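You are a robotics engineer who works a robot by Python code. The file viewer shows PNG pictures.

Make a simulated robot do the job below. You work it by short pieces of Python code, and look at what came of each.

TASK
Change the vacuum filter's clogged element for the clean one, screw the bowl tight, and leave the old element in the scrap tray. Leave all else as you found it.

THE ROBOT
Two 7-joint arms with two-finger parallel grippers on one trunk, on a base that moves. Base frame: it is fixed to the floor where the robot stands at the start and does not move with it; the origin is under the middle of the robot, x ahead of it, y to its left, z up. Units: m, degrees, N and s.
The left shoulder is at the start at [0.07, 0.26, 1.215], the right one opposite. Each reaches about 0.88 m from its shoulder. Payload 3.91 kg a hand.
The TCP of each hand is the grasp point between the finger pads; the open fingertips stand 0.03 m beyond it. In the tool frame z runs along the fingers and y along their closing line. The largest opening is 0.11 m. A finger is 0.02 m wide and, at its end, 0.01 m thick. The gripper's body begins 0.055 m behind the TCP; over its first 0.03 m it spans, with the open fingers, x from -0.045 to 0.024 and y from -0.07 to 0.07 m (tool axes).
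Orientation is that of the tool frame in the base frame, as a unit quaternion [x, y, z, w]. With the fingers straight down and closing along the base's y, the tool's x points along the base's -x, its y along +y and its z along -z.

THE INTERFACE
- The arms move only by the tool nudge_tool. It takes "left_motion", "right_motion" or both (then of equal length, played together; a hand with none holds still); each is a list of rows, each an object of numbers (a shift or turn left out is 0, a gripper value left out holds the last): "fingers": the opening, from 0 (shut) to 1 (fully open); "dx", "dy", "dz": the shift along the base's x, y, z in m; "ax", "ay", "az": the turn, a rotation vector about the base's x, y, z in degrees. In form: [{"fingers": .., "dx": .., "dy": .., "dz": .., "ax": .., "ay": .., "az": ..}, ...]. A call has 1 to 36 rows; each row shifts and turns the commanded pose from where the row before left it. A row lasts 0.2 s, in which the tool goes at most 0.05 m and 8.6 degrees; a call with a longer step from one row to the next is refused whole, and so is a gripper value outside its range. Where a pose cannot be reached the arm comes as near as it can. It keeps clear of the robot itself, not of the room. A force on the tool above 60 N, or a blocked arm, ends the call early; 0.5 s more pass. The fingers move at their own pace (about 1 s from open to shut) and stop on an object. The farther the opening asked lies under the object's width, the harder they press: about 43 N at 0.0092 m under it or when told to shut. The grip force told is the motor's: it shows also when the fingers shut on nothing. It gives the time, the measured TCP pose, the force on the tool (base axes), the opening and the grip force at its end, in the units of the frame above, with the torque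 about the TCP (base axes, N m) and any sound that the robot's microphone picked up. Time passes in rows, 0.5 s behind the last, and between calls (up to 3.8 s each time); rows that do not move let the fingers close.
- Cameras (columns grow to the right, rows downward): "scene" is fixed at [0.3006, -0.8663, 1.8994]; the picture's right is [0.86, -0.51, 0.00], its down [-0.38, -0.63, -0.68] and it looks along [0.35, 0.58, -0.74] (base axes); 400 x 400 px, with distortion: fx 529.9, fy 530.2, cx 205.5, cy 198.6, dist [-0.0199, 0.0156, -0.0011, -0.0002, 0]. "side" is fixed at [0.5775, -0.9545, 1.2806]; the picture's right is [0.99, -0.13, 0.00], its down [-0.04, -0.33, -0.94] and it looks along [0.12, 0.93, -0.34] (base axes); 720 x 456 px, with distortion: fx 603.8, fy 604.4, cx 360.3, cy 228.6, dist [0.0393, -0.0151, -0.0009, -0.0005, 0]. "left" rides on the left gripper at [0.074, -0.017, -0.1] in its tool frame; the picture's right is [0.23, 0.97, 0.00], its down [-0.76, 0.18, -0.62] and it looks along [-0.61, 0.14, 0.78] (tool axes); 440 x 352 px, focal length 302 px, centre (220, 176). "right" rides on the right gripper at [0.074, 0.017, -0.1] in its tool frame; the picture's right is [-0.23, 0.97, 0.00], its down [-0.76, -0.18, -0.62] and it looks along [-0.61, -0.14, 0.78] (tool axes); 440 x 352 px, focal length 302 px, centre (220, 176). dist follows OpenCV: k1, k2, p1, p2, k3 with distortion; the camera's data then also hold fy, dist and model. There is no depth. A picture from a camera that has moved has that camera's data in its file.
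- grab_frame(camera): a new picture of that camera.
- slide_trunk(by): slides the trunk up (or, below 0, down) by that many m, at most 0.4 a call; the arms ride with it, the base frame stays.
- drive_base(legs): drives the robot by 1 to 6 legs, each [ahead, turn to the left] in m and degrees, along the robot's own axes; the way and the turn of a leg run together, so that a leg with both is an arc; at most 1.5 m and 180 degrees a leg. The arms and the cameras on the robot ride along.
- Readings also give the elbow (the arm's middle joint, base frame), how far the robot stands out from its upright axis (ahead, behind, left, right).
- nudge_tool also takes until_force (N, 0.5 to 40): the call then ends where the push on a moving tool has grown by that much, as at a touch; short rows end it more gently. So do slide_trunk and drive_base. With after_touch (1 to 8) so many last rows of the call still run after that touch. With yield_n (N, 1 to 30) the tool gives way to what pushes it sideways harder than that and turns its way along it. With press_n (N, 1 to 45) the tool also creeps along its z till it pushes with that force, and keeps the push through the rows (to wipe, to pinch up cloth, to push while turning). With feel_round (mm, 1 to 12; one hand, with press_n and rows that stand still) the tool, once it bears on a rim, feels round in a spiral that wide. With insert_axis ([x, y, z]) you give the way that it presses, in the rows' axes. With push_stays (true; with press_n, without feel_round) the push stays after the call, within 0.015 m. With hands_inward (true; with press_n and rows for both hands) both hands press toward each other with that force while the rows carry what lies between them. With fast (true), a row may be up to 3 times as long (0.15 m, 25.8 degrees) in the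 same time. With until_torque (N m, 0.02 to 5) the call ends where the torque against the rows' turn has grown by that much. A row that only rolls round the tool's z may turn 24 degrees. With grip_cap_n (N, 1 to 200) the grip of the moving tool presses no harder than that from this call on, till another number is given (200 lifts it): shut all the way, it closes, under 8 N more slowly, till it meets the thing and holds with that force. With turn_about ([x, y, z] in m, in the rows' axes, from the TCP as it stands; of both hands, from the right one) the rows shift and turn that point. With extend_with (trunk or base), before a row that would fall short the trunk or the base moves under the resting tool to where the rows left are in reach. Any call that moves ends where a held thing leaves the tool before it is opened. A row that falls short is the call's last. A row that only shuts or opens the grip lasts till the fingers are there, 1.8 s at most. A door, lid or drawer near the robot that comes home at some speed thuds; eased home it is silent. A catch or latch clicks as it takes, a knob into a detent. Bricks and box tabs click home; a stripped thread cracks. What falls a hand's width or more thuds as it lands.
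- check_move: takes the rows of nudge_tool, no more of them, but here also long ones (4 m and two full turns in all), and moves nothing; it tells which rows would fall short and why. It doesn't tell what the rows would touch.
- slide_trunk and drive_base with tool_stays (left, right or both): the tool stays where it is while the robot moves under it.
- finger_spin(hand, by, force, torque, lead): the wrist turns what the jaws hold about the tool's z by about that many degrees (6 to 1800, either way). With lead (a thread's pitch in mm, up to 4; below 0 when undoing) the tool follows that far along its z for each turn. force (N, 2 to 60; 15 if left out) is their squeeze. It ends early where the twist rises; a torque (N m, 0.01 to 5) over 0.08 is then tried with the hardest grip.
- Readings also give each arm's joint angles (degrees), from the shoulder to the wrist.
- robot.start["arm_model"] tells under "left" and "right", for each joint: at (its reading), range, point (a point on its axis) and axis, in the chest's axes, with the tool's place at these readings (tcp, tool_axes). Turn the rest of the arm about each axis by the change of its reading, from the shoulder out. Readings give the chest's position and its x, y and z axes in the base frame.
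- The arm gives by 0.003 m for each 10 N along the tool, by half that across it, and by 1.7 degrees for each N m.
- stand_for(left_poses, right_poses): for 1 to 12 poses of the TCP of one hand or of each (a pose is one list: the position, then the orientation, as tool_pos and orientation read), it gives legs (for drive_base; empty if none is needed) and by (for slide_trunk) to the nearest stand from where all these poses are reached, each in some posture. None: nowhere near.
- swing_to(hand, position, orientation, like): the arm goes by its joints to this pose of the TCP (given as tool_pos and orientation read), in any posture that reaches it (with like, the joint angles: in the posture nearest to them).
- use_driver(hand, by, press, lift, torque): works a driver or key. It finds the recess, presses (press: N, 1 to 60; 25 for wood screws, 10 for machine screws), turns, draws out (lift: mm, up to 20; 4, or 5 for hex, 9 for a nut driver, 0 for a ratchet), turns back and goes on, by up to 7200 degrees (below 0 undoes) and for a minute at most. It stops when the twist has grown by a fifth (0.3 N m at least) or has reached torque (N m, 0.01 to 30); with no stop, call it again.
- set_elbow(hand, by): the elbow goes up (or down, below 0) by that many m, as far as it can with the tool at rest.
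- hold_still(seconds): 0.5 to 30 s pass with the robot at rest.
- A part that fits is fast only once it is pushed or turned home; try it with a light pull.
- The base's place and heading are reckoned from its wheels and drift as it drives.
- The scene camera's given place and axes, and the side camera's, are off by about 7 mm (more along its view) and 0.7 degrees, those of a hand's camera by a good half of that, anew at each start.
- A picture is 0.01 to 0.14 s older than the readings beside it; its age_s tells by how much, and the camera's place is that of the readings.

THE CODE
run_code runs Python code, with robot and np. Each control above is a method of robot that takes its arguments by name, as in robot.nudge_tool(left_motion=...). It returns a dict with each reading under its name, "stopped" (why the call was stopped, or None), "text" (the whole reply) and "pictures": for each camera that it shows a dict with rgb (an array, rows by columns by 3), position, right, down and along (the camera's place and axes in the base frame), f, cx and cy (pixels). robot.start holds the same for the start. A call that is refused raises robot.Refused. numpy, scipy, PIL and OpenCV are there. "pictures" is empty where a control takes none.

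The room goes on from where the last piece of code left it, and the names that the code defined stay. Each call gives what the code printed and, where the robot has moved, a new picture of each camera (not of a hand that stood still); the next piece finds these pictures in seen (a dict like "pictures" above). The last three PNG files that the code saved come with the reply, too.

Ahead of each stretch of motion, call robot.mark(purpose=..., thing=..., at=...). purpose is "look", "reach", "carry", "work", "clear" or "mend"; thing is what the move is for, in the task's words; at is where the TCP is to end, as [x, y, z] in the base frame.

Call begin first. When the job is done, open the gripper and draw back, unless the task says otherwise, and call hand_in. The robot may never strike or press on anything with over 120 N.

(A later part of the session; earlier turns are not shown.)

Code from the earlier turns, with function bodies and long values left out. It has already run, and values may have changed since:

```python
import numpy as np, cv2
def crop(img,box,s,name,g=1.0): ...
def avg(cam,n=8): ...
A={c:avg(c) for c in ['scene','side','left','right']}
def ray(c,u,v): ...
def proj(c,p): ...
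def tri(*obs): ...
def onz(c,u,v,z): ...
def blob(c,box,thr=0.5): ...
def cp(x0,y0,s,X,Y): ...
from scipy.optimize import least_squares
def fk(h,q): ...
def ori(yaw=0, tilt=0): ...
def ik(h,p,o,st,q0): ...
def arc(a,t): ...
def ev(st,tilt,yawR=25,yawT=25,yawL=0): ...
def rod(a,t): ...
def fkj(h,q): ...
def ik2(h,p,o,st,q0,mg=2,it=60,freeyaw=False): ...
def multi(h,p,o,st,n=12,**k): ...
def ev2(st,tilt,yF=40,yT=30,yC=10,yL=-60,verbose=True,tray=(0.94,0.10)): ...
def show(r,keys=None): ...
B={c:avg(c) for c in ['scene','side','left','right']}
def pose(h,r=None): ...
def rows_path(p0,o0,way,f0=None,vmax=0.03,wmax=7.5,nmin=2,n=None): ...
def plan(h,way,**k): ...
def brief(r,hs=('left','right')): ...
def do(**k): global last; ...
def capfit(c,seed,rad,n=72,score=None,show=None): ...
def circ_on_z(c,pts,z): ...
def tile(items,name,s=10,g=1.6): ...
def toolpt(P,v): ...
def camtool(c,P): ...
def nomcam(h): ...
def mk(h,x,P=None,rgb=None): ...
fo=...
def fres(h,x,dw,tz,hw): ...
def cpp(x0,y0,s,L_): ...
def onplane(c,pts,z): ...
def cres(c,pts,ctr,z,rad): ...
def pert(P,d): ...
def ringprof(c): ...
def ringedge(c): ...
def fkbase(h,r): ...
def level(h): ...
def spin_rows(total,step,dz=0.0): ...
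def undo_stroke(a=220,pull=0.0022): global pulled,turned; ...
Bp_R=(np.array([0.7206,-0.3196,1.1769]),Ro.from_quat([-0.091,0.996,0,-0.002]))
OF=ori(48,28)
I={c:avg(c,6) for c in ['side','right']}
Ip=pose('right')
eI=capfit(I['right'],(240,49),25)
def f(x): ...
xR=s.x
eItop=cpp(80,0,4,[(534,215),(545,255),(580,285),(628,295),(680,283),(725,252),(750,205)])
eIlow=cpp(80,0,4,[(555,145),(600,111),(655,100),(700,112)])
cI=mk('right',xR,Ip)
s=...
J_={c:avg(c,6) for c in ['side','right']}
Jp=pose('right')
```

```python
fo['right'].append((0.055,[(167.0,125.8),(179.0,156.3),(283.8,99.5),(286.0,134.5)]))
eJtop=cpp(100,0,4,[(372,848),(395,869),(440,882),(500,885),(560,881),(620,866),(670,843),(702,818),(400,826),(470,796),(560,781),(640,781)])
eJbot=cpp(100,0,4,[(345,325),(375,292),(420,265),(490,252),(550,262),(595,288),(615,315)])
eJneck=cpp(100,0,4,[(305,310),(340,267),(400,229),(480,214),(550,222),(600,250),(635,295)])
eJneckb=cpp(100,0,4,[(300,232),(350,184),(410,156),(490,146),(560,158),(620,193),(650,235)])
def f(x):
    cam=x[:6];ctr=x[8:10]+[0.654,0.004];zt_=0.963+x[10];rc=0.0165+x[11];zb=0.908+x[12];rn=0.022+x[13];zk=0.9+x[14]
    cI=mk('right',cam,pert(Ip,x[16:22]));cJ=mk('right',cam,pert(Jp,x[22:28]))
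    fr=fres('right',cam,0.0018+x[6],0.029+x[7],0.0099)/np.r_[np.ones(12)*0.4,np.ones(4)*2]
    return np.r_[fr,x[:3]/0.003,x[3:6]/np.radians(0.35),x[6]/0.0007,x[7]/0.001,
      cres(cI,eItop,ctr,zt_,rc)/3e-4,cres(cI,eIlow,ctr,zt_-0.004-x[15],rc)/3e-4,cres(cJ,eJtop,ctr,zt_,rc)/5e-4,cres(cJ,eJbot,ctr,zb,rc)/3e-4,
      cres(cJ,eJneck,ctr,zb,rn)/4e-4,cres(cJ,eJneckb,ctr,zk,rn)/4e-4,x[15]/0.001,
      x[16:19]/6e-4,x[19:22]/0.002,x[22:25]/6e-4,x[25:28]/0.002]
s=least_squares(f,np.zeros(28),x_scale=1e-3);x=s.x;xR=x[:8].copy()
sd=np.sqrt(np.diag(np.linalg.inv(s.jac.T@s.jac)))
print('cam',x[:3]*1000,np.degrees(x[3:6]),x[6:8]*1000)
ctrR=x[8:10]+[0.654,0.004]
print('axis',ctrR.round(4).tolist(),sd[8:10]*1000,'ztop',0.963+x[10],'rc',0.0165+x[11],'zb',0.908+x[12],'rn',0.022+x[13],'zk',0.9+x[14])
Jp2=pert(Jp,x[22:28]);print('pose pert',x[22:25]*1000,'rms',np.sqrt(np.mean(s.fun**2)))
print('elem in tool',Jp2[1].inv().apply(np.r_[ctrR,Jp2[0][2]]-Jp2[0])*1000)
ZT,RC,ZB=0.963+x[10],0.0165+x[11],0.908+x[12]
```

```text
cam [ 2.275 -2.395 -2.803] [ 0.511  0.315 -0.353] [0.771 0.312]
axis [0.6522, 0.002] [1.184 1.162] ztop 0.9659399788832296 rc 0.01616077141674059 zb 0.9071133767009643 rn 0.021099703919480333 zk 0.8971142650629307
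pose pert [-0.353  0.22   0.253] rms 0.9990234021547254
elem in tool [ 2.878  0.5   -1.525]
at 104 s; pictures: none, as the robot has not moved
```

```python
robot.mark(purpose='work',thing='clogged element (pull off)',at=[0.654,0.004,0.995])
r=do(right_motion=[dict(fingers=0.0,dx=-0.001),dict(),dict(),dict(),dict(),dict(),dict()],grip_cap_n=25)
print(r.get('right_mean force'))
K={c:avg(c,6) for c in ['side','right']};Kp=pose('right')
if not r['stopped'] and 0.025<r['right_width']<0.04:
    r=do(right_motion=[dict(dz=0.002),dict(dz=0.003)]+[dict(dz=0.005)]*9,until_force=30)
M={c:avg(c,6) for c in ['side','right']};Mp=pose('right')
crop(K['right']['rgb'],(100,0,340,240),4,'a.png',1.8)
crop(M['right']['rgb'],(100,0,340,240),4,'b.png',1.8)
crop(M['side']['rgb'],(270,160,410,310),6,'c.png',1.9)
```

```text
t 105.5 stopped: None
right [0.6548, 0.0043, 0.9453] yaw 47.9 z [ 0.313  0.347 -0.884] F [1.5, -1.9, 0.3] M [0.02, 0.04, -0.02] w 0.0328 g 24.9 q [93.0, 25.5, -101.7, 129.1, -67.3, -29.5, 151.5]
["right joints allow a turn about the tool's z of: [20.0, -320.0]"]
[0.61, -0.54, 0.38]
t 108.2 stopped: None
right [0.6537, 0.0041, 0.9929] yaw 47.9 z [ 0.313  0.347 -0.884] F [0.1, 0.1, -0.2] M [0.03, 0.01, 0.02] w 0.0328 g 24.7 q [99.3, 25.6, -99.5, 131.7, -69.4, -23.0, 156.0]
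["right joints allow a turn about the tool's z of: [10.0, -320.0]", 'heard: pop']
at 108 s; pictures: scene, right, side, a.png, b.png, c.png
```

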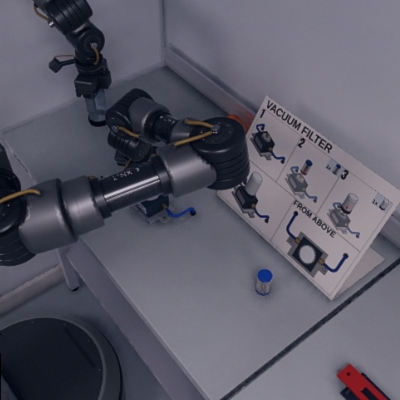

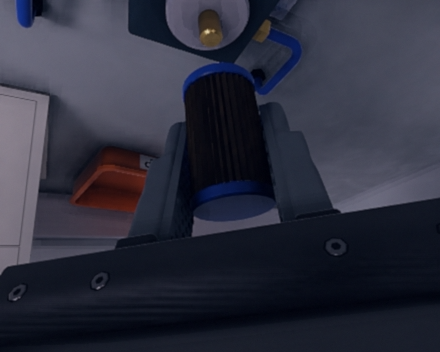

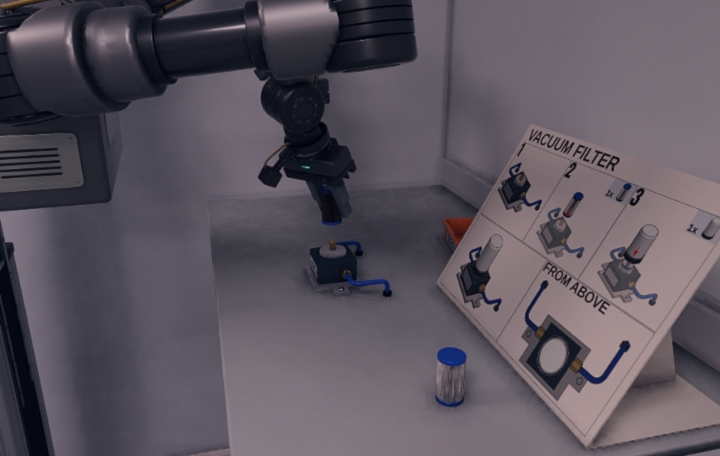

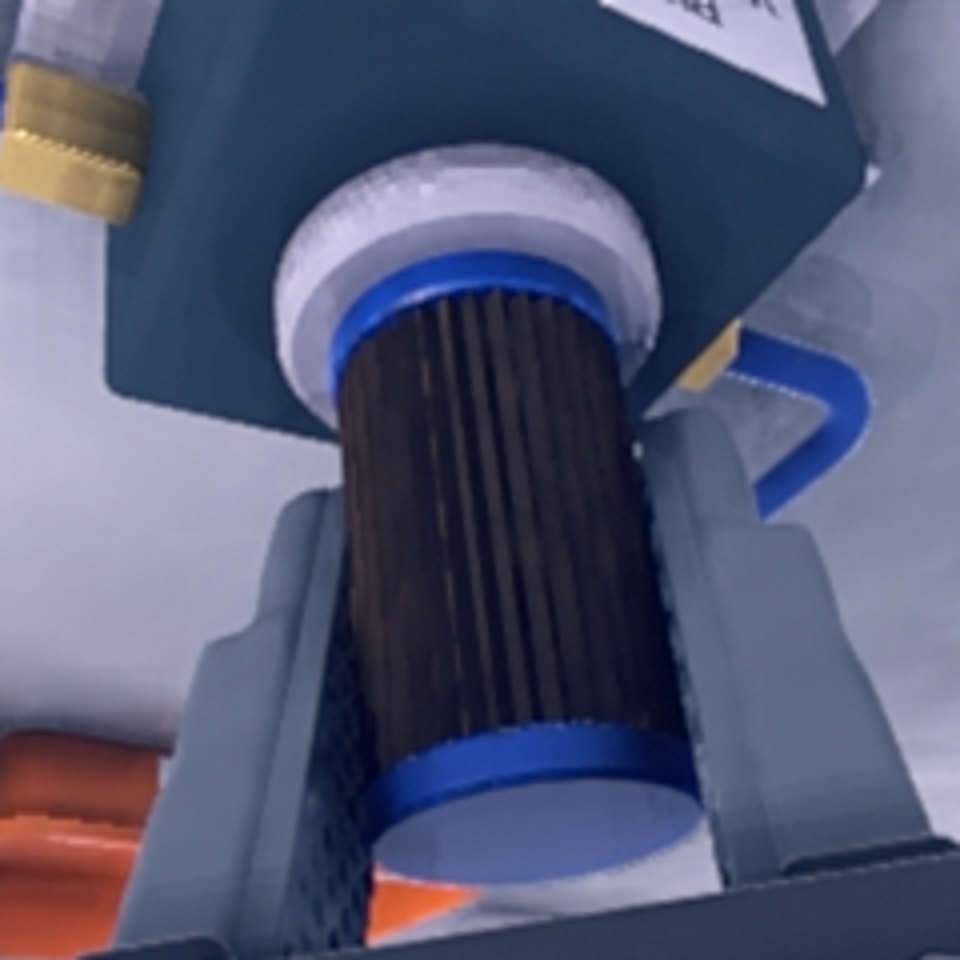

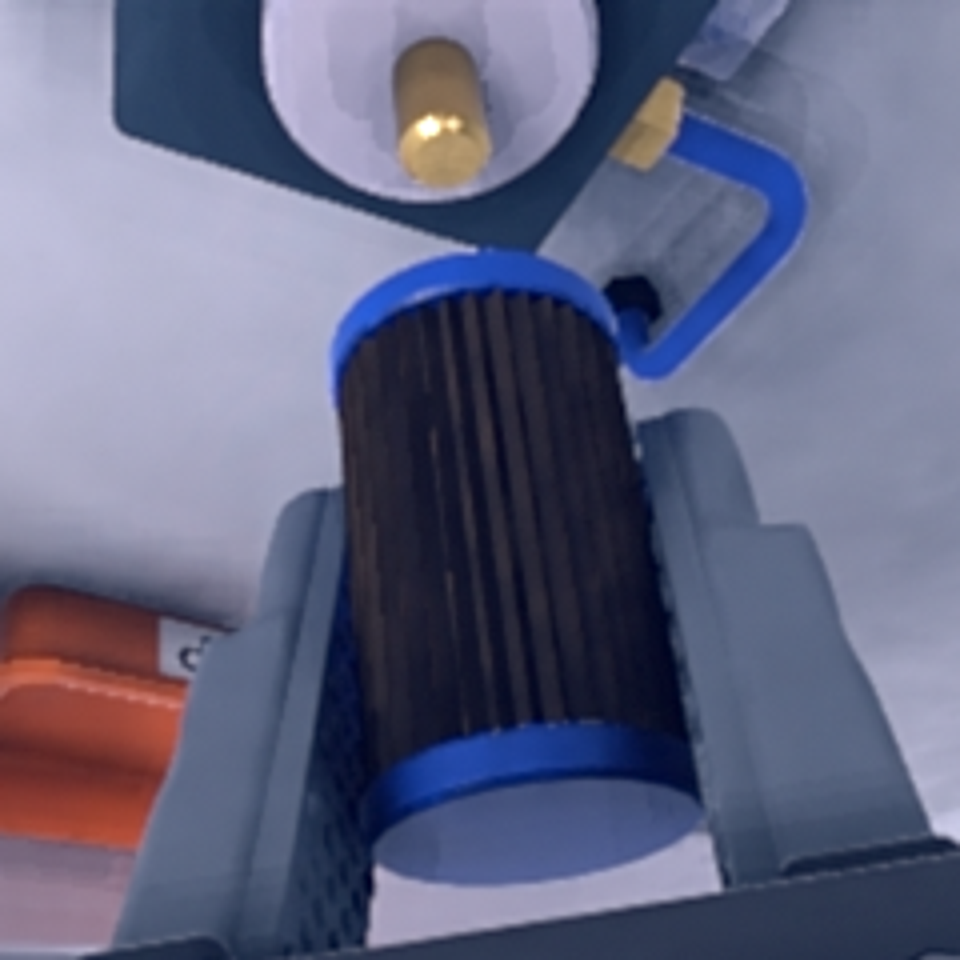

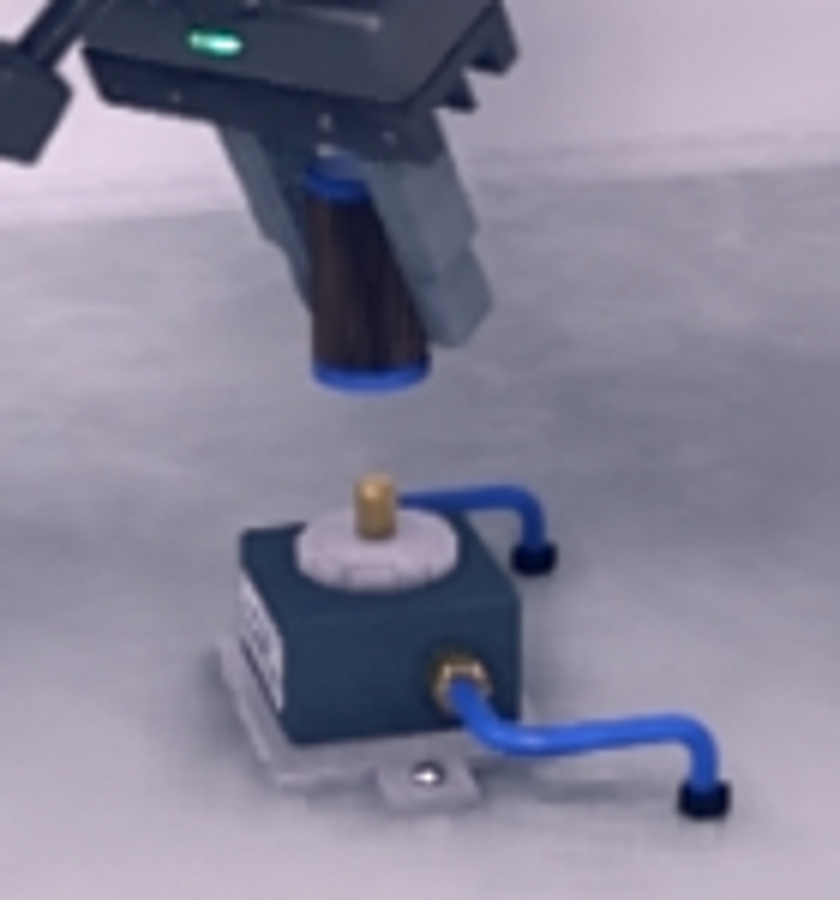

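```python
OT=ori(30,28)
robot.mark(purpose='carry',thing='clogged element to the scrap tray',at=[0.95,0.11,0.889])
rows=plan('right',[([0.80,0.07,0.995],ori(39,28),None),([0.925,0.105,0.965],ori(31,28),None),([0.948,0.11,0.94],OT,None),([0.95,0.11,0.905],OT,None)],vmax=0.03)
ck=robot.check_move(right_motion=rows+[dict(dz=-0.025)])['text'];print(len(rows),ck)
if 'every row' in ck:
    r=do(right_motion=rows)
    if not r['stopped']:
        r=do(right_motion=[dict(dz=-0.004)]*2+[dict(dz=-0.002)]*10,until_force=3)
N_={c:avg(c,4) for c in ['side','right']}
crop(N_['right']['rgb'],(60,0,380,240),3,'a.png',1.8)
```

```text
15 every row is in reach
t 111.6 stopped: None
right [0.9503, 0.1106, 0.9064] yaw 30.1 z [ 0.41   0.239 -0.88 ] F [-0.5, -0.1, -1.0] M [0.01, 0.03, -0.04] w 0.0328 g 25.2 q [87.3, -6.5, -109.8, 29.1, -50.8, 5.5, 113.0]
["right joints allow a turn about the tool's z of: [200.0, -320.0]"]
t 113.4 stopped: stopped in row 7 (right hand): the force on the tool changed by as much as was asked; the commanded pose now lies on the row's line, as far along as the tool got
right [0.949, 0.1099, 0.8943] yaw 30.1 z [ 0.41   0.239 -0.88 ] F [0.1, -0.2, 0.6] M [0.04, 0.02, -0.01] w 0.0328 g 25.2 q [86.0, -7.0, -110.1, 27.6, -50.0, 5.6, 112.3]
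["right joints allow a turn about the tool's z of: [200.0, -320.0]", "stopped in row 7 (right hand): the force on the tool changed by as much as was asked; the commanded pose now lies on the row's line, as far along as the tool got"]
at 113 s; pictures: scene, right, side, a.png
```

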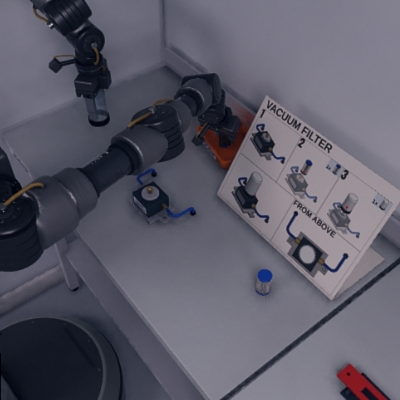

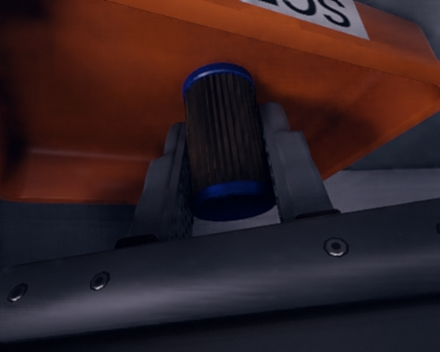

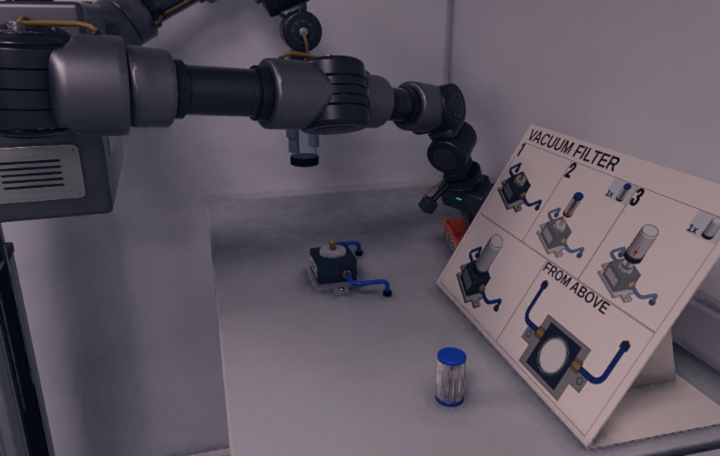

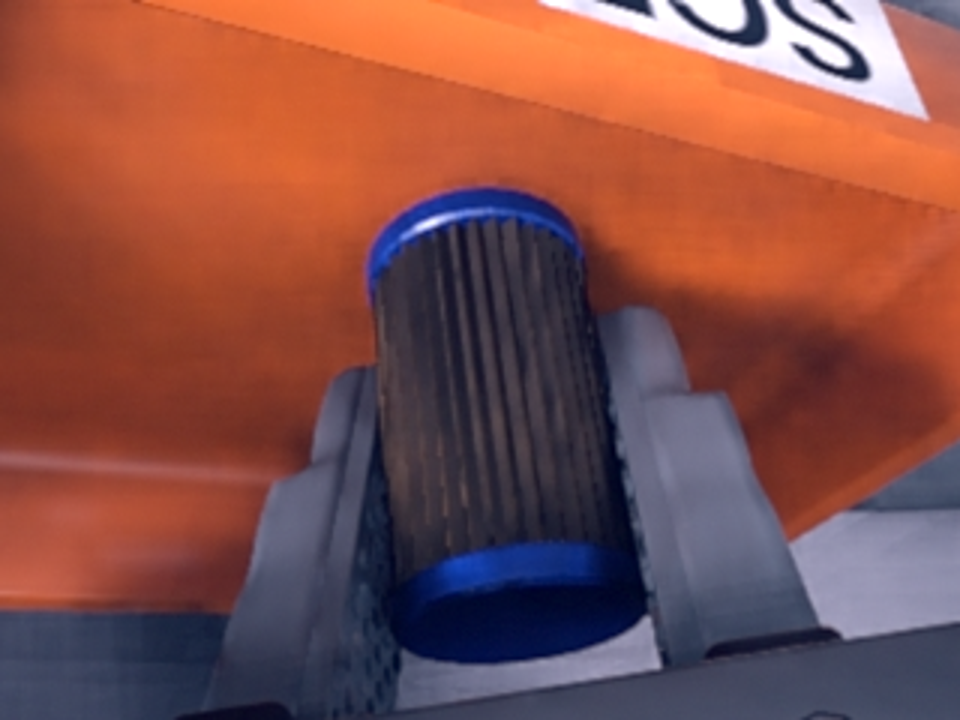

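```python
cRB=mk('right',xR,Bp_R);cRA=mk('right',xR,pose('right',robot.start))
eB=capfit(B['right'],(192,60),13.5)
for z in (0.902,0.906,0.91):
    print(z,circ_on_z(cRB,eB,z),onz(cRA,*cp(260,150,10,428,503),z))
OC=ori(30,28)
CL=np.r_[circ_on_z(cRB,eB,0.908)[0][:2],0.888]
zc=OC.apply([0,0,1])
p,o=pose('right')
way=[(p-0.075*zc+[0,0,0.005],o,None),([0.80,0.04,1.0],o,None),([0.735,-0.13,1.0],o,None),([0.735,-0.32,0.99],OC,None),(CL-0.035*zc+[0,0,0.035],OC,None)]
rows=[dict(fingers=0.55)]+plan('right',way,vmax=0.035)
print(len(rows),CL,robot.check_move(right_motion=rows+[dict(dx=0.015,dy=0.008,dz=-0.066)])['text'])
```

```text
0.902 (array([ 0.764, -0.36 ,  0.017]), np.float64(0.00020119702079889718)) [ 0.775 -0.361  0.902]
0.906 (array([ 0.762, -0.36 ,  0.017]), np.float64(0.00019906668458245417)) [ 0.771 -0.361  0.906]
0.91 (array([ 0.761, -0.359,  0.017]), np.float64(0.00019693634891399116)) [ 0.767 -0.362  0.91 ]
22 [ 0.762 -0.36   0.888] every row is in reach
at 113 s; pictures: scene, side
```

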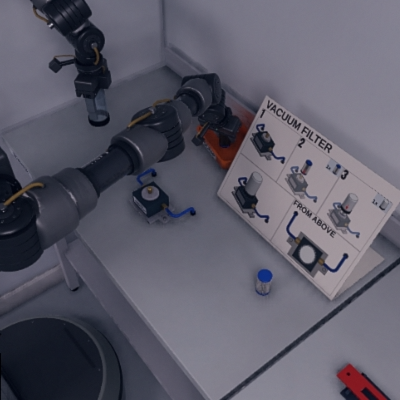

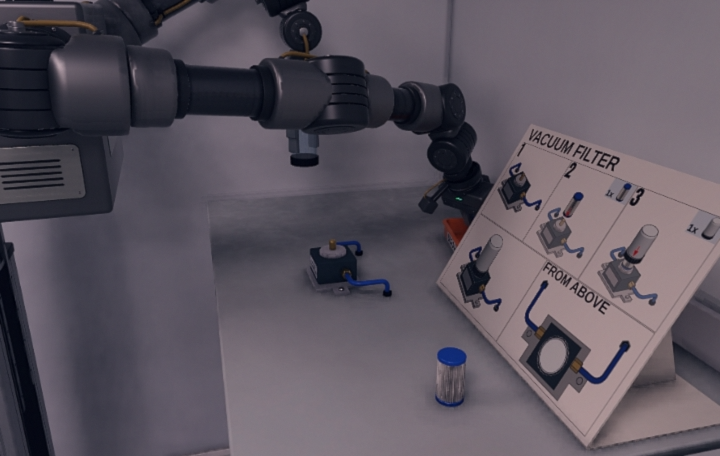

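```python
robot.mark(purpose='clear',thing='clogged element in the scrap tray',at=way[0][0].tolist())
r=do(right_motion=[dict(fingers=0.55)]+plan('right',way[:1],vmax=0.025))
O_=avg('right',3)
if not r['stopped']:
    robot.mark(purpose='reach',thing='clean element',at=CL.tolist())
    r=do(right_motion=plan('right',way[1:],vmax=0.04))
Q={c:avg(c,6) for c in ['side','right','scene']};Qp=pose('right')
crop(Q['right']['rgb'],(100,0,340,240),4,'a.png',1.5)
crop(O_['rgb'],(0,0,440,260),2,'b.png',1.8)
```

```text
t 115.6 stopped: None
right [0.9194, 0.0934, 0.9642] yaw 30.1 z [ 0.41   0.239 -0.88 ] F [0.4, 0.6, 0.1] M [-0.01, -0.02, -0.04] w 0.0604 g 0.1 q [93.3, 4.6, -101.0, 54.6, -58.8, -5.8, 121.1]
["right joints allow a turn about the tool's z of: [220.0, -320.0]"]
t 119.4 stopped: None
right [0.7464, -0.3692, 0.9569] yaw 29.9 z [ 0.405  0.235 -0.884] F [0.2, 0.3, -0.3] M [0.0, 0.0, 0.03] w 0.0604 g 0.1 q [91.0, 81.0, -97.2, 113.1, -56.8, -7.8, 100.0]
["right joints allow a turn about the tool's z of: [70.0, -270.0]"]
at 119 s; pictures: scene, right, side, a.png, b.png
```

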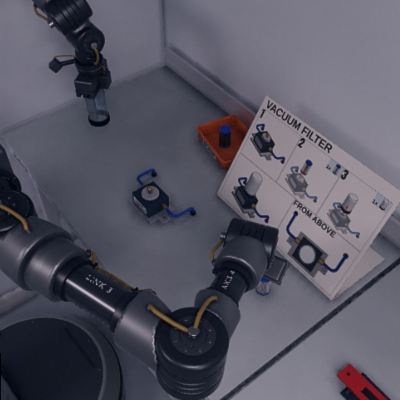

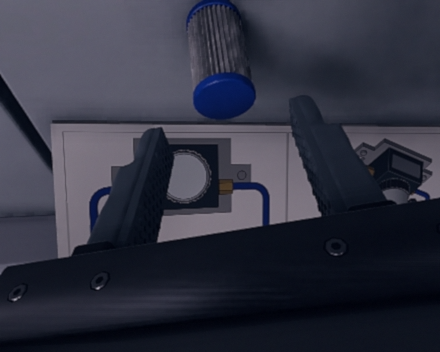

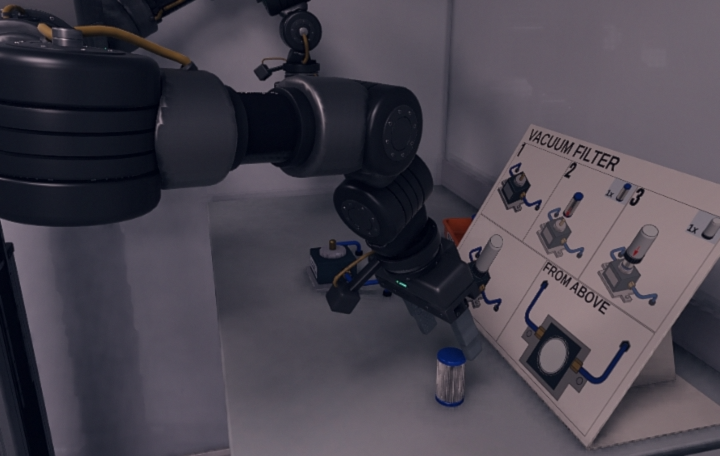

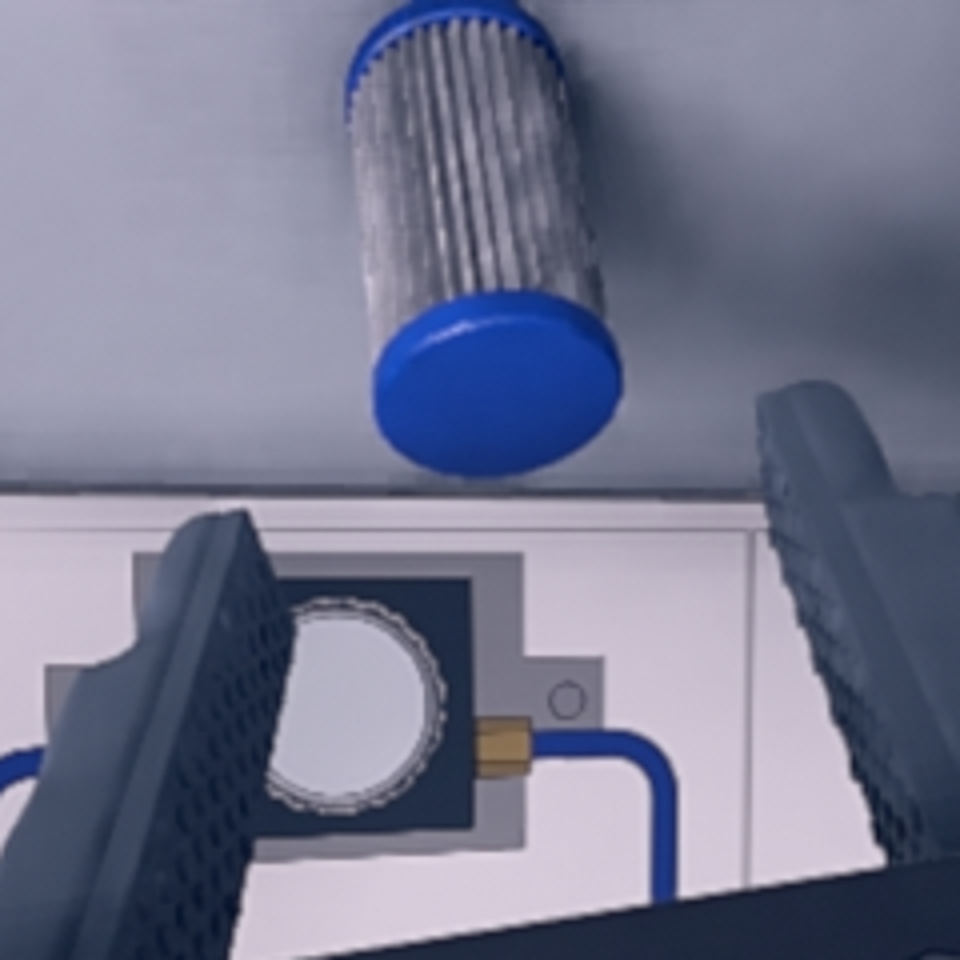

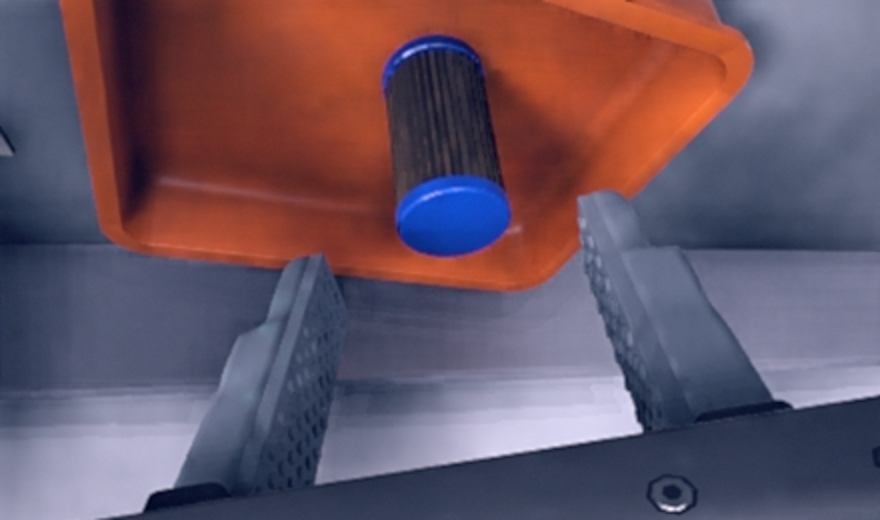

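```python
from scipy.ndimage import map_coordinates,gaussian_filter1d
HT=ZT-ZB
def blue(c):
    a=c['rgb'].astype(np.float32);return (a[...,2]-0.5*(a[...,0]+a[...,1]))/(a.sum(2)/3+10)
def refine(c,pts,ctr,w=2.5):
    m=blue(c);out=[]
    for p in pts:
        d=np.array(p)-ctr;d/=np.linalg.norm(d);rr=np.arange(-w,w,0.1)
        v=map_coordinates(m,[p[1]+rr*d[1],p[0]+rr*d[0]],order=1);g=np.abs(gaussian_filter1d(v,5,order=1));out.append(p+rr[np.argmax(g)]*d)
    return np.array(out)
eQtop=cpp(100,0,4,[(375,400),(386,437),(425,467),(480,478),(540,468),(590,438),(620,398)])
eQlow=cpp(100,0,4,[(400,335),(450,302),(510,290),(560,297),(598,320)])
eQbot=cpp(100,0,4,[(349,75),(362,42),(385,17),(530,15),(552,42),(564,70)])
cQ=mk('right',xR,Qp)
def f(x): return np.r_[cres(cQ,eQtop,x[:2],x[2]+HT,RC),cres(cQ,eQlow,x[:2],x[2]+HT-0.0045,RC),cres(cQ,eQbot,x[:2],x[2],RC),(x[2]-0.851)*0.1]
s=least_squares(f,[0.762,-0.36,0.851],x_scale=1e-3);print(s.x.round(4).tolist(),s.fun.std());CE=s.x
# old element in the hand (picture K)
eKtop=cpp(100,0,4,[(395,868),(440,881),(500,884),(560,880),(620,864),(670,841),(400,823),(470,793),(560,778),(640,778)])
eKbot=cpp(100,0,4,[(340,325),(371,291),(416,263),(486,250),(546,260),(591,286),(611,313)])
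cK=mk('right',xR,Kp)
def f(x): return np.r_[cres(cK,eKtop,x[:2],x[2]+HT,RC)*0.6,cres(cK,eKbot,x[:2],x[2],RC)]
s=least_squares(f,[0.654,0.004,0.907],x_scale=1e-3);print(s.x.round(4).tolist(),s.fun.std())
relK=Kp[1].inv().apply(s.x-Kp[0]);print('bottom centre in tool',relK*1000)
GT=CE-OC.apply(relK);print('grasp',GT.round(4).tolist())
```

```text
[0.759, -0.3612, 0.8537] 0.000259237291554361
[0.6521, 0.002, 0.907] 0.000271048624182669
bottom centre in tool [20.973  0.416 32.179]
grasp [0.7622, -0.3598, 0.892]
at 119 s; pictures: none, as the robot has not moved
```

```python
robot.mark(purpose='reach',thing='clean element',at=GT.tolist())
r=do(right_motion=plan('right',[(GT-[0,0,0.0005],OC,0.48)],vmax=0.018)+[dict(),dict(fingers=0.0),dict(),dict()],grip_cap_n=25)
U={c:avg(c,6) for c in ['side','right']};Up=pose('right')
crop(U['right']['rgb'],(100,0,340,240),4,'a.png',1.5)
```

```text
t 122.8 stopped: None
right [0.7642, -0.3594, 0.888] yaw 29.8 z [ 0.411  0.23  -0.882] F [-0.5, -0.4, 0.0] M [0.01, -0.01, -0.01] w 0.0326 g 24.0 q [81.4, 76.2, -100.0, 106.9, -44.9, -11.4, 95.6]
["right joints allow a turn about the tool's z of: [70.0, -270.0]"]
at 123 s; pictures: scene, right, side, a.png
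```

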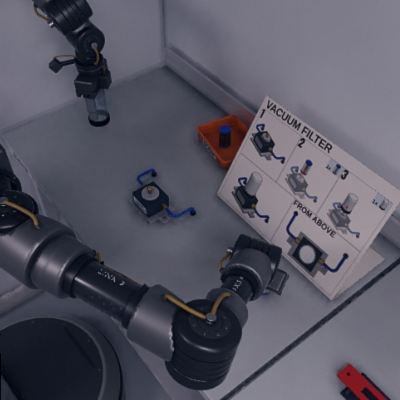

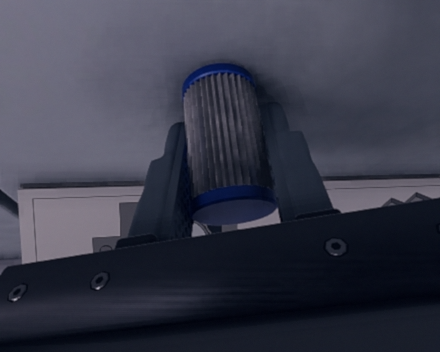

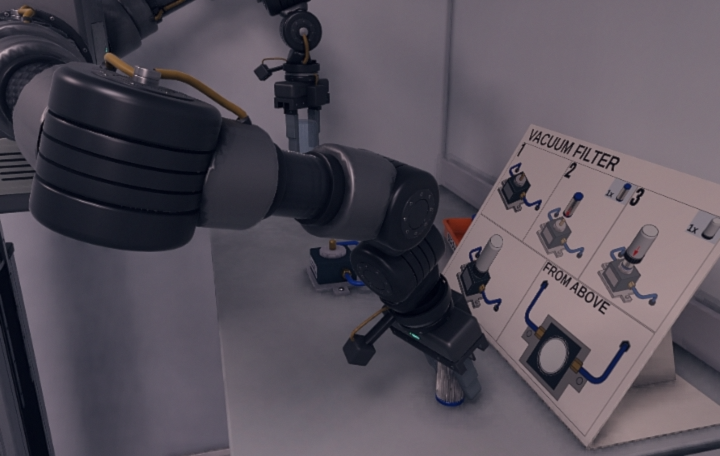

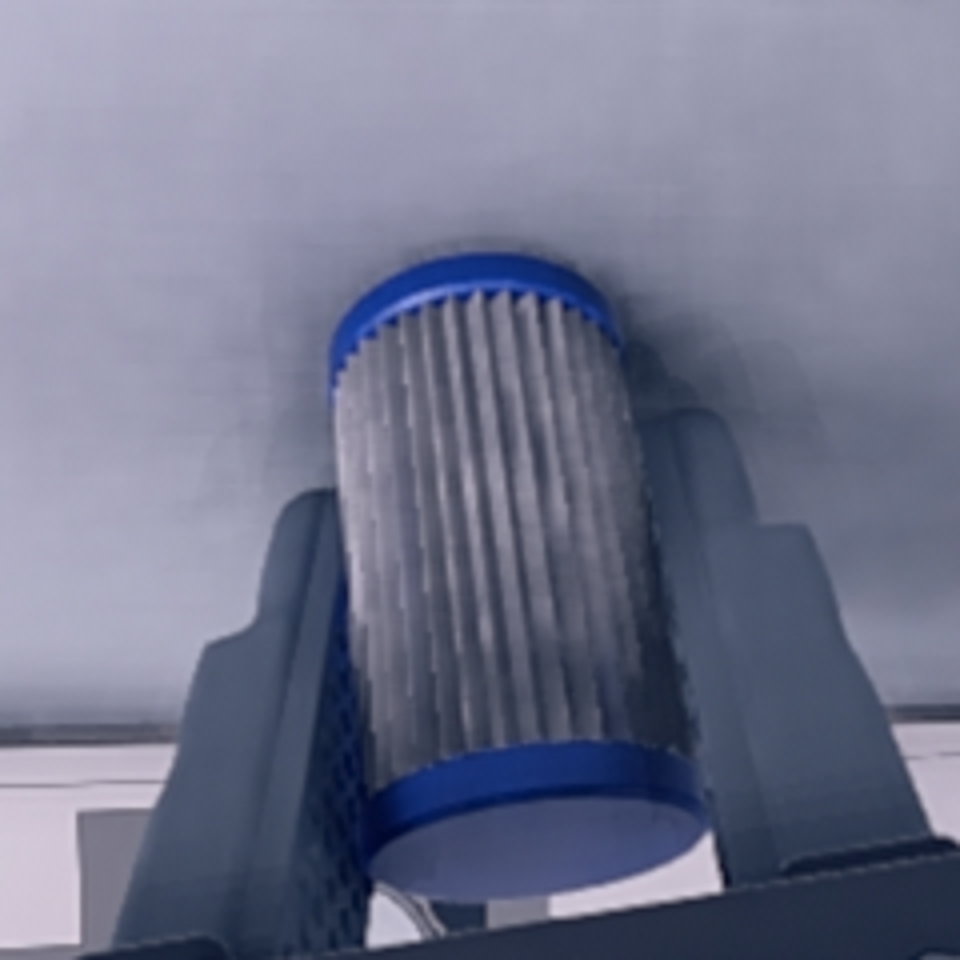

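```python
def edges_in_hand(c):
    """subpixel outline points of both blue caps, by columns/rays, in the hand picture"""
    m=blue(c);out={}
    def col(u,v0,v1,sgn):
        vv=np.arange(v0,v1,0.1);val=map_coordinates(m,[vv,np.full_like(vv,u)],order=1)
        g=sgn*gaussian_filter1d(val,6,order=1);return (u,vv[np.argmax(g)])
    return col
def fit_elem(c,guess,up=None,verbose=True):
    """fit the element's bottom centre in the tool frame from its outline (axis = up, tool frame)"""
    ct=mk('right',xR);m=blue(c);x=np.array(guess,float)
    e1=np.array([0,1.,0]);e1-=up*(e1@up);e1/=np.linalg.norm(e1);e2=np.cross(e1,up)
    if e2[0]<0:e2=-e2
    spec=[(0.0,np.radians(np.arange(-95,76,10)),-1),(HT-0.0048,np.radians(np.arange(-70,51,10)),-1),(0.0,np.radians([-100,-90,-80,60,70]),-1)]
    def pts(x,h,th): return x+up*h+RC*(np.outer(np.cos(th),e2)+np.outer(np.sin(th),e1))
    for it,w in enumerate((6,3,2)):
        obs=[]
        for h,th,sg in spec:
            uv=proj(ct,pts(x,h,th));t=proj(ct,pts(x,h,th+0.01))-uv;n=np.c_[t[:,1],-t[:,0]];n/=np.linalg.norm(n,axis=1)[:,None]
            cen=proj(ct,x+up*h)[0];n*=np.sign(((uv-cen)*n).sum(1))[:,None]
            o=[]
            for p,d in zip(uv,n):
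                rr=np.arange(-w,w,0.1);v=map_coordinates(m,[p[1]+rr*d[1],p[0]+rr*d[0]],order=1)
                o.append(p+rr[np.argmax(-gaussian_filter1d(v,5,order=1))]*d)
            obs.append((h,th,np.array(o),n))
        f=lambda x:np.concatenate([((proj(ct,pts(x,h,th))-o)*n).sum(1) for h,th,o,n in obs])
        s=least_squares(f,x,x_scale=1e-3,loss='soft_l1',f_scale=0.4);x=s.x
    if verbose: print((x*1000).round(2),'rms px',np.sqrt(np.mean(s.fun**2)).round(2))
    return x
upT=OF.inv().apply([0,0,1.])
rK=fit_elem(K['right'],relK,upT);rM=fit_elem(M['right'],relK,upT);rU=fit_elem(U['right'],relK,upT)
print('diff in base at the filter (mm)',OF.apply(rU-rK)*1000)
print(Kp[0].tolist(),Jp[0].tolist(),Mp[0].tolist())
```

```text
[20.73  0.1  33.23] rms px 0.65
[20.62  0.19 33.21] rms px 0.72
[21.69  0.42 29.36] rms px 0.71
diff in base at the filter (mm) [-2.026 -1.76   2.972]
[0.6548, 0.0043, 0.9453] [0.6551, 0.0039, 0.945] [0.6537, 0.0041, 0.9929]
at 123 s; pictures: none, as the robot has not moved
```

```python
SEAT=np.array([0.6565,0.0056,0.942])
robot.mark(purpose='carry',thing='clean element onto the spigot',at=SEAT.tolist())
p,o=pose('right')
rows=plan('right',[(p+[0,0,0.03],o,None),([0.745,-0.31,0.975],ori(32,28),None),([0.675,-0.07,0.995],ori(46,28),None),(SEAT+[0,-0.006,0.046],OF,None),(SEAT+[0,0,0.028],OF,None)],vmax=0.03)
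ck=robot.check_move(right_motion=rows+[dict(dz=-0.03)])['text'];print(len(rows),ck)
if 'every row' in ck: r=do(right_motion=rows)
V={c:avg(c,6) for c in ['side','right']};Vp=pose('right')
rV=fit_elem(V['right'],rU,upT)
crop(V['right']['rgb'],(100,0,340,240),4,'a.png',1.8)
crop(V['side']['rgb'],(300,195,380,275),12,'b.png',1.9)
crop(K['side']['rgb'],(300,195,380,275),12,'c.png',1.9)
```

```text
17 every row is in reach
t 126.7 stopped: None
right [0.6556, 0.0026, 0.9731] yaw 48.2 z [ 0.311  0.35  -0.884] F [-1.0, -0.3, -0.1] M [0.02, 0.03, -0.02] w 0.0326 g 23.8 q [95.0, 26.4, -97.2, 130.6, -71.3, -25.0, 153.5]
["right joints allow a turn about the tool's z of: [20.0, -320.0]"]
[21.72  0.3  29.33] rms px 0.61
at 127 s; pictures: scene, right, side, a.png, b.png, c.png
```

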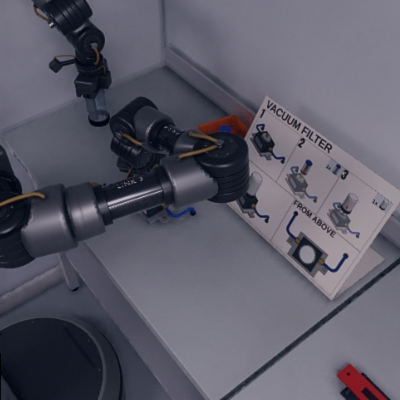

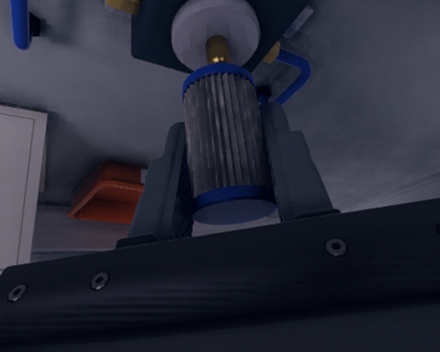

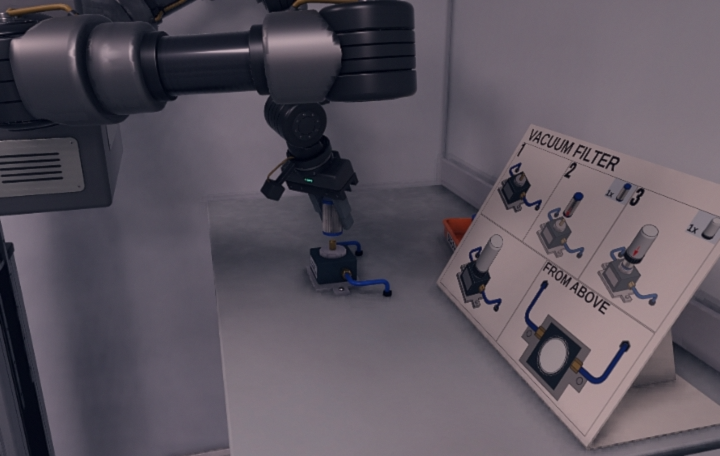

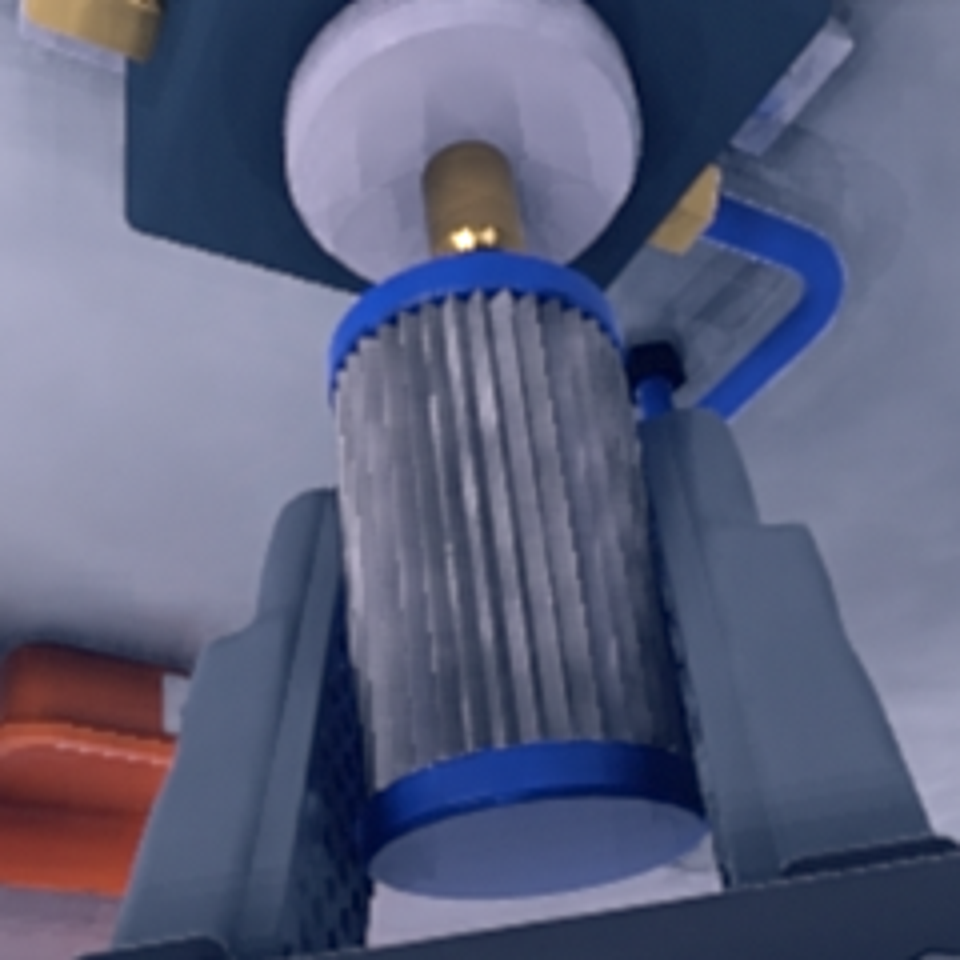

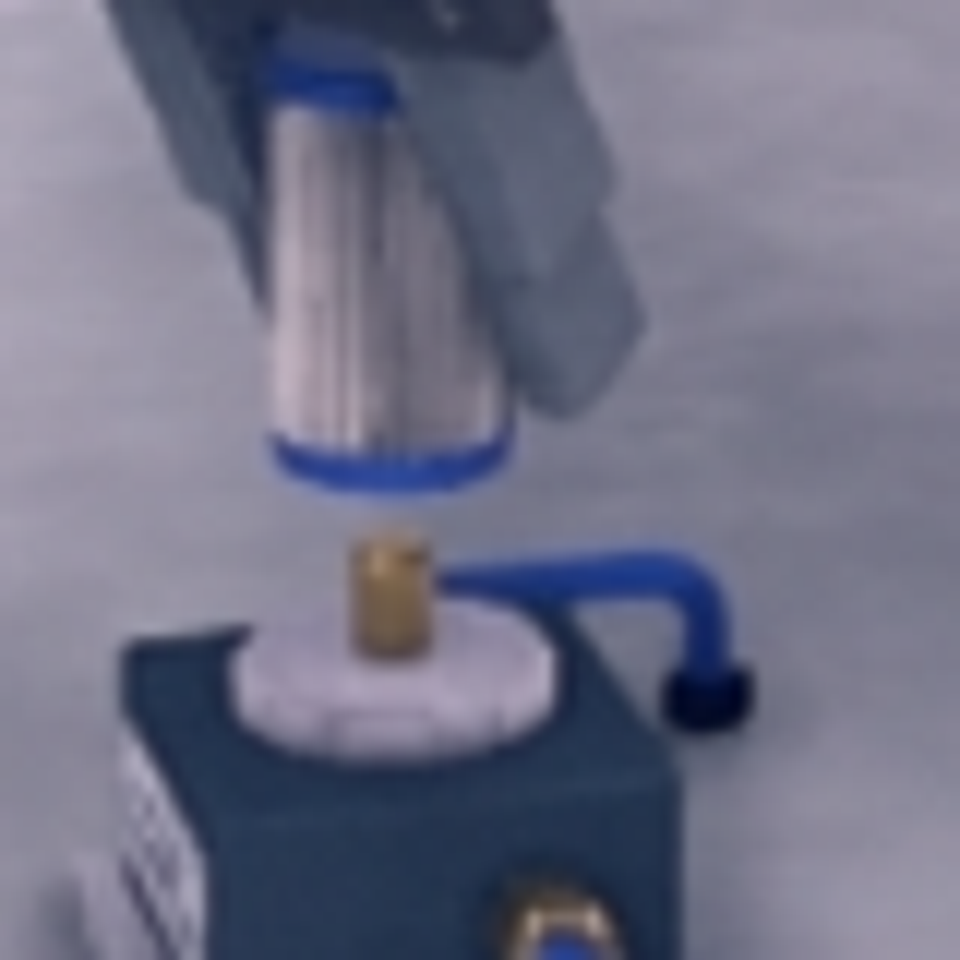

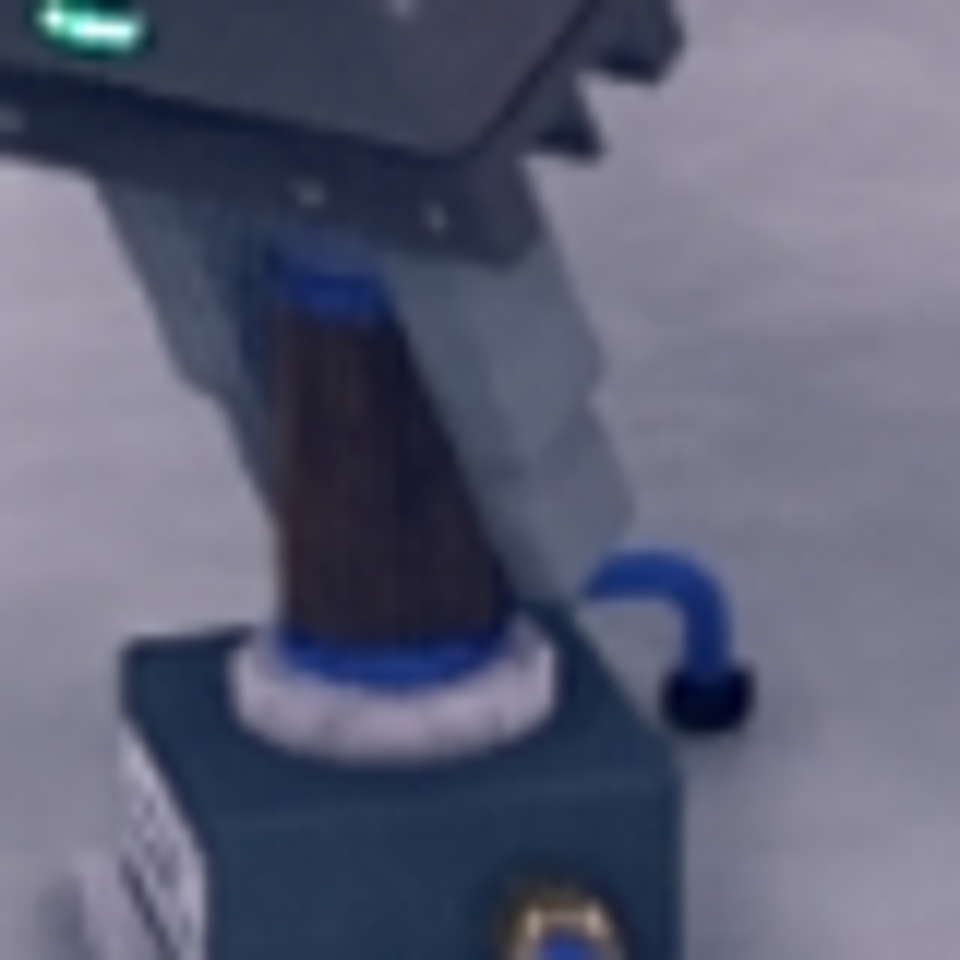

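```python
cV=mk('right',xR,Vp);cM=mk('right',xR,Mp)
eVn=cpp(100,0,4,[(287,150),(295,195),(322,250),(358,283),(590,258),(620,215),(639,155),(320,70),(365,35),(440,14),(520,19),(580,50),(622,100)])
eMn=cpp(100,0,4,[(263,60),(275,110),(310,160),(360,190),(425,201),(490,190),(545,155),(585,100),(598,40)])
def fitc(c,pts,z,r0):
    s=least_squares(lambda x:cres(c,pts,x[:2],z,x[2]),[0.652,0.002,r0],x_scale=1e-3);return s.x.round(4).tolist(),s.fun.std().round(5)
for z in (0.905,0.907):
    print(z,'V neck',fitc(cV,eVn,z,0.021),'M neck',fitc(cM,eMn,z,0.021),'J neck',fitc(mk('right',xR,Jp),eJneck,z,0.021))
    sV=cpp(100,0,4,[(425,175),(440,150),(470,141),(497,148),(512,170)]);sM=cpp(100,0,4,[(394,75),(410,47),(437,38),(462,46),(478,70)])
    print('  spigot foot',fitc(cV,sV,z,0.005),fitc(cM,sM,z,0.005))
print('new bottom',toolpt(Vp,rV).round(4).tolist(),'old bottom seated',toolpt(Kp,rK).round(4).tolist(),'old bottom lifted',toolpt(Mp,rM).round(4).tolist())
```

```text
0.905 V neck ([0.6533, 0.003, 0.0226], np.float64(0.0007)) M neck ([0.6527, 0.0027, 0.0223], np.float64(0.00011)) J neck ([0.6531, 0.0015, 0.0198], np.float64(0.00013))
  spigot foot ([0.653, 0.0035, 0.0056], np.float64(7e-05)) ([0.6532, 0.0037, 0.0057], np.float64(6e-05))
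0.907 V neck ([0.6519, 0.0018, 0.0222], np.float64(0.00069)) M neck ([0.6514, 0.0017, 0.022], np.float64(0.00011)) J neck ([0.6513, -0.0, 0.0194], np.float64(0.00013))
  spigot foot ([0.6516, 0.0022, 0.0055], np.float64(7e-05)) ([0.652, 0.0026, 0.0056], np.float64(5e-05))
new bottom [0.6517, -0.0012, 0.937] old bottom seated [0.6528, 0.0023, 0.9062] old bottom lifted [0.6517, 0.0022, 0.9539]
at 127 s; pictures: none, as the robot has not moved
```

```python
robot.mark(purpose='work',thing='clean element (push onto the spigot)',at=[0.656,0.006,0.942])
rows=[dict(dx=0.0002,dy=0.002,dz=-0.002),dict(dx=0.0001,dy=0.0014,dz=-0.004),dict(dz=-0.004)]+[dict(dz=-0.003)]*3+[dict(dz=-0.002)]*11
r=do(right_motion=rows,until_force=14)
W={c:avg(c,6) for c in ['side','right']};Wp=pose('right')
rW=fit_elem(W['right'],rU,upT);print('bottom',toolpt(Wp,rW).round(4).tolist())
crop(W['right']['rgb'],(100,0,340,240),4,'a.png',1.8)
crop(W['side']['rgb'],(300,195,380,275),12,'b.png',1.9)
```

```text
t 128.8 stopped: stopped in row 8 (right hand): the force on the tool changed by as much as was asked; the commanded pose now lies on the row's line, as far along as the tool got
right [0.6577, 0.0081, 0.9588] yaw 48.3 z [ 0.316  0.348 -0.883] F [0.2, 0.0, 0.9] M [0.0, 0.0, 0.0] w 0.0326 g 23.6 q [92.9, 25.4, -97.8, 129.4, -70.9, -27.6, 152.5]
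["right joints allow a turn about the tool's z of: [20.0, -320.0]", "stopped in row 8 (right hand): the force on the tool changed by as much as was asked; the commanded pose now lies on the row's line, as far along as the tool got"]
[22.    0.34 28.97] rms px 0.58
bottom [0.6537, 0.0039, 0.9229]
at 129 s; pictures: scene, right, side, a.png, b.png
```

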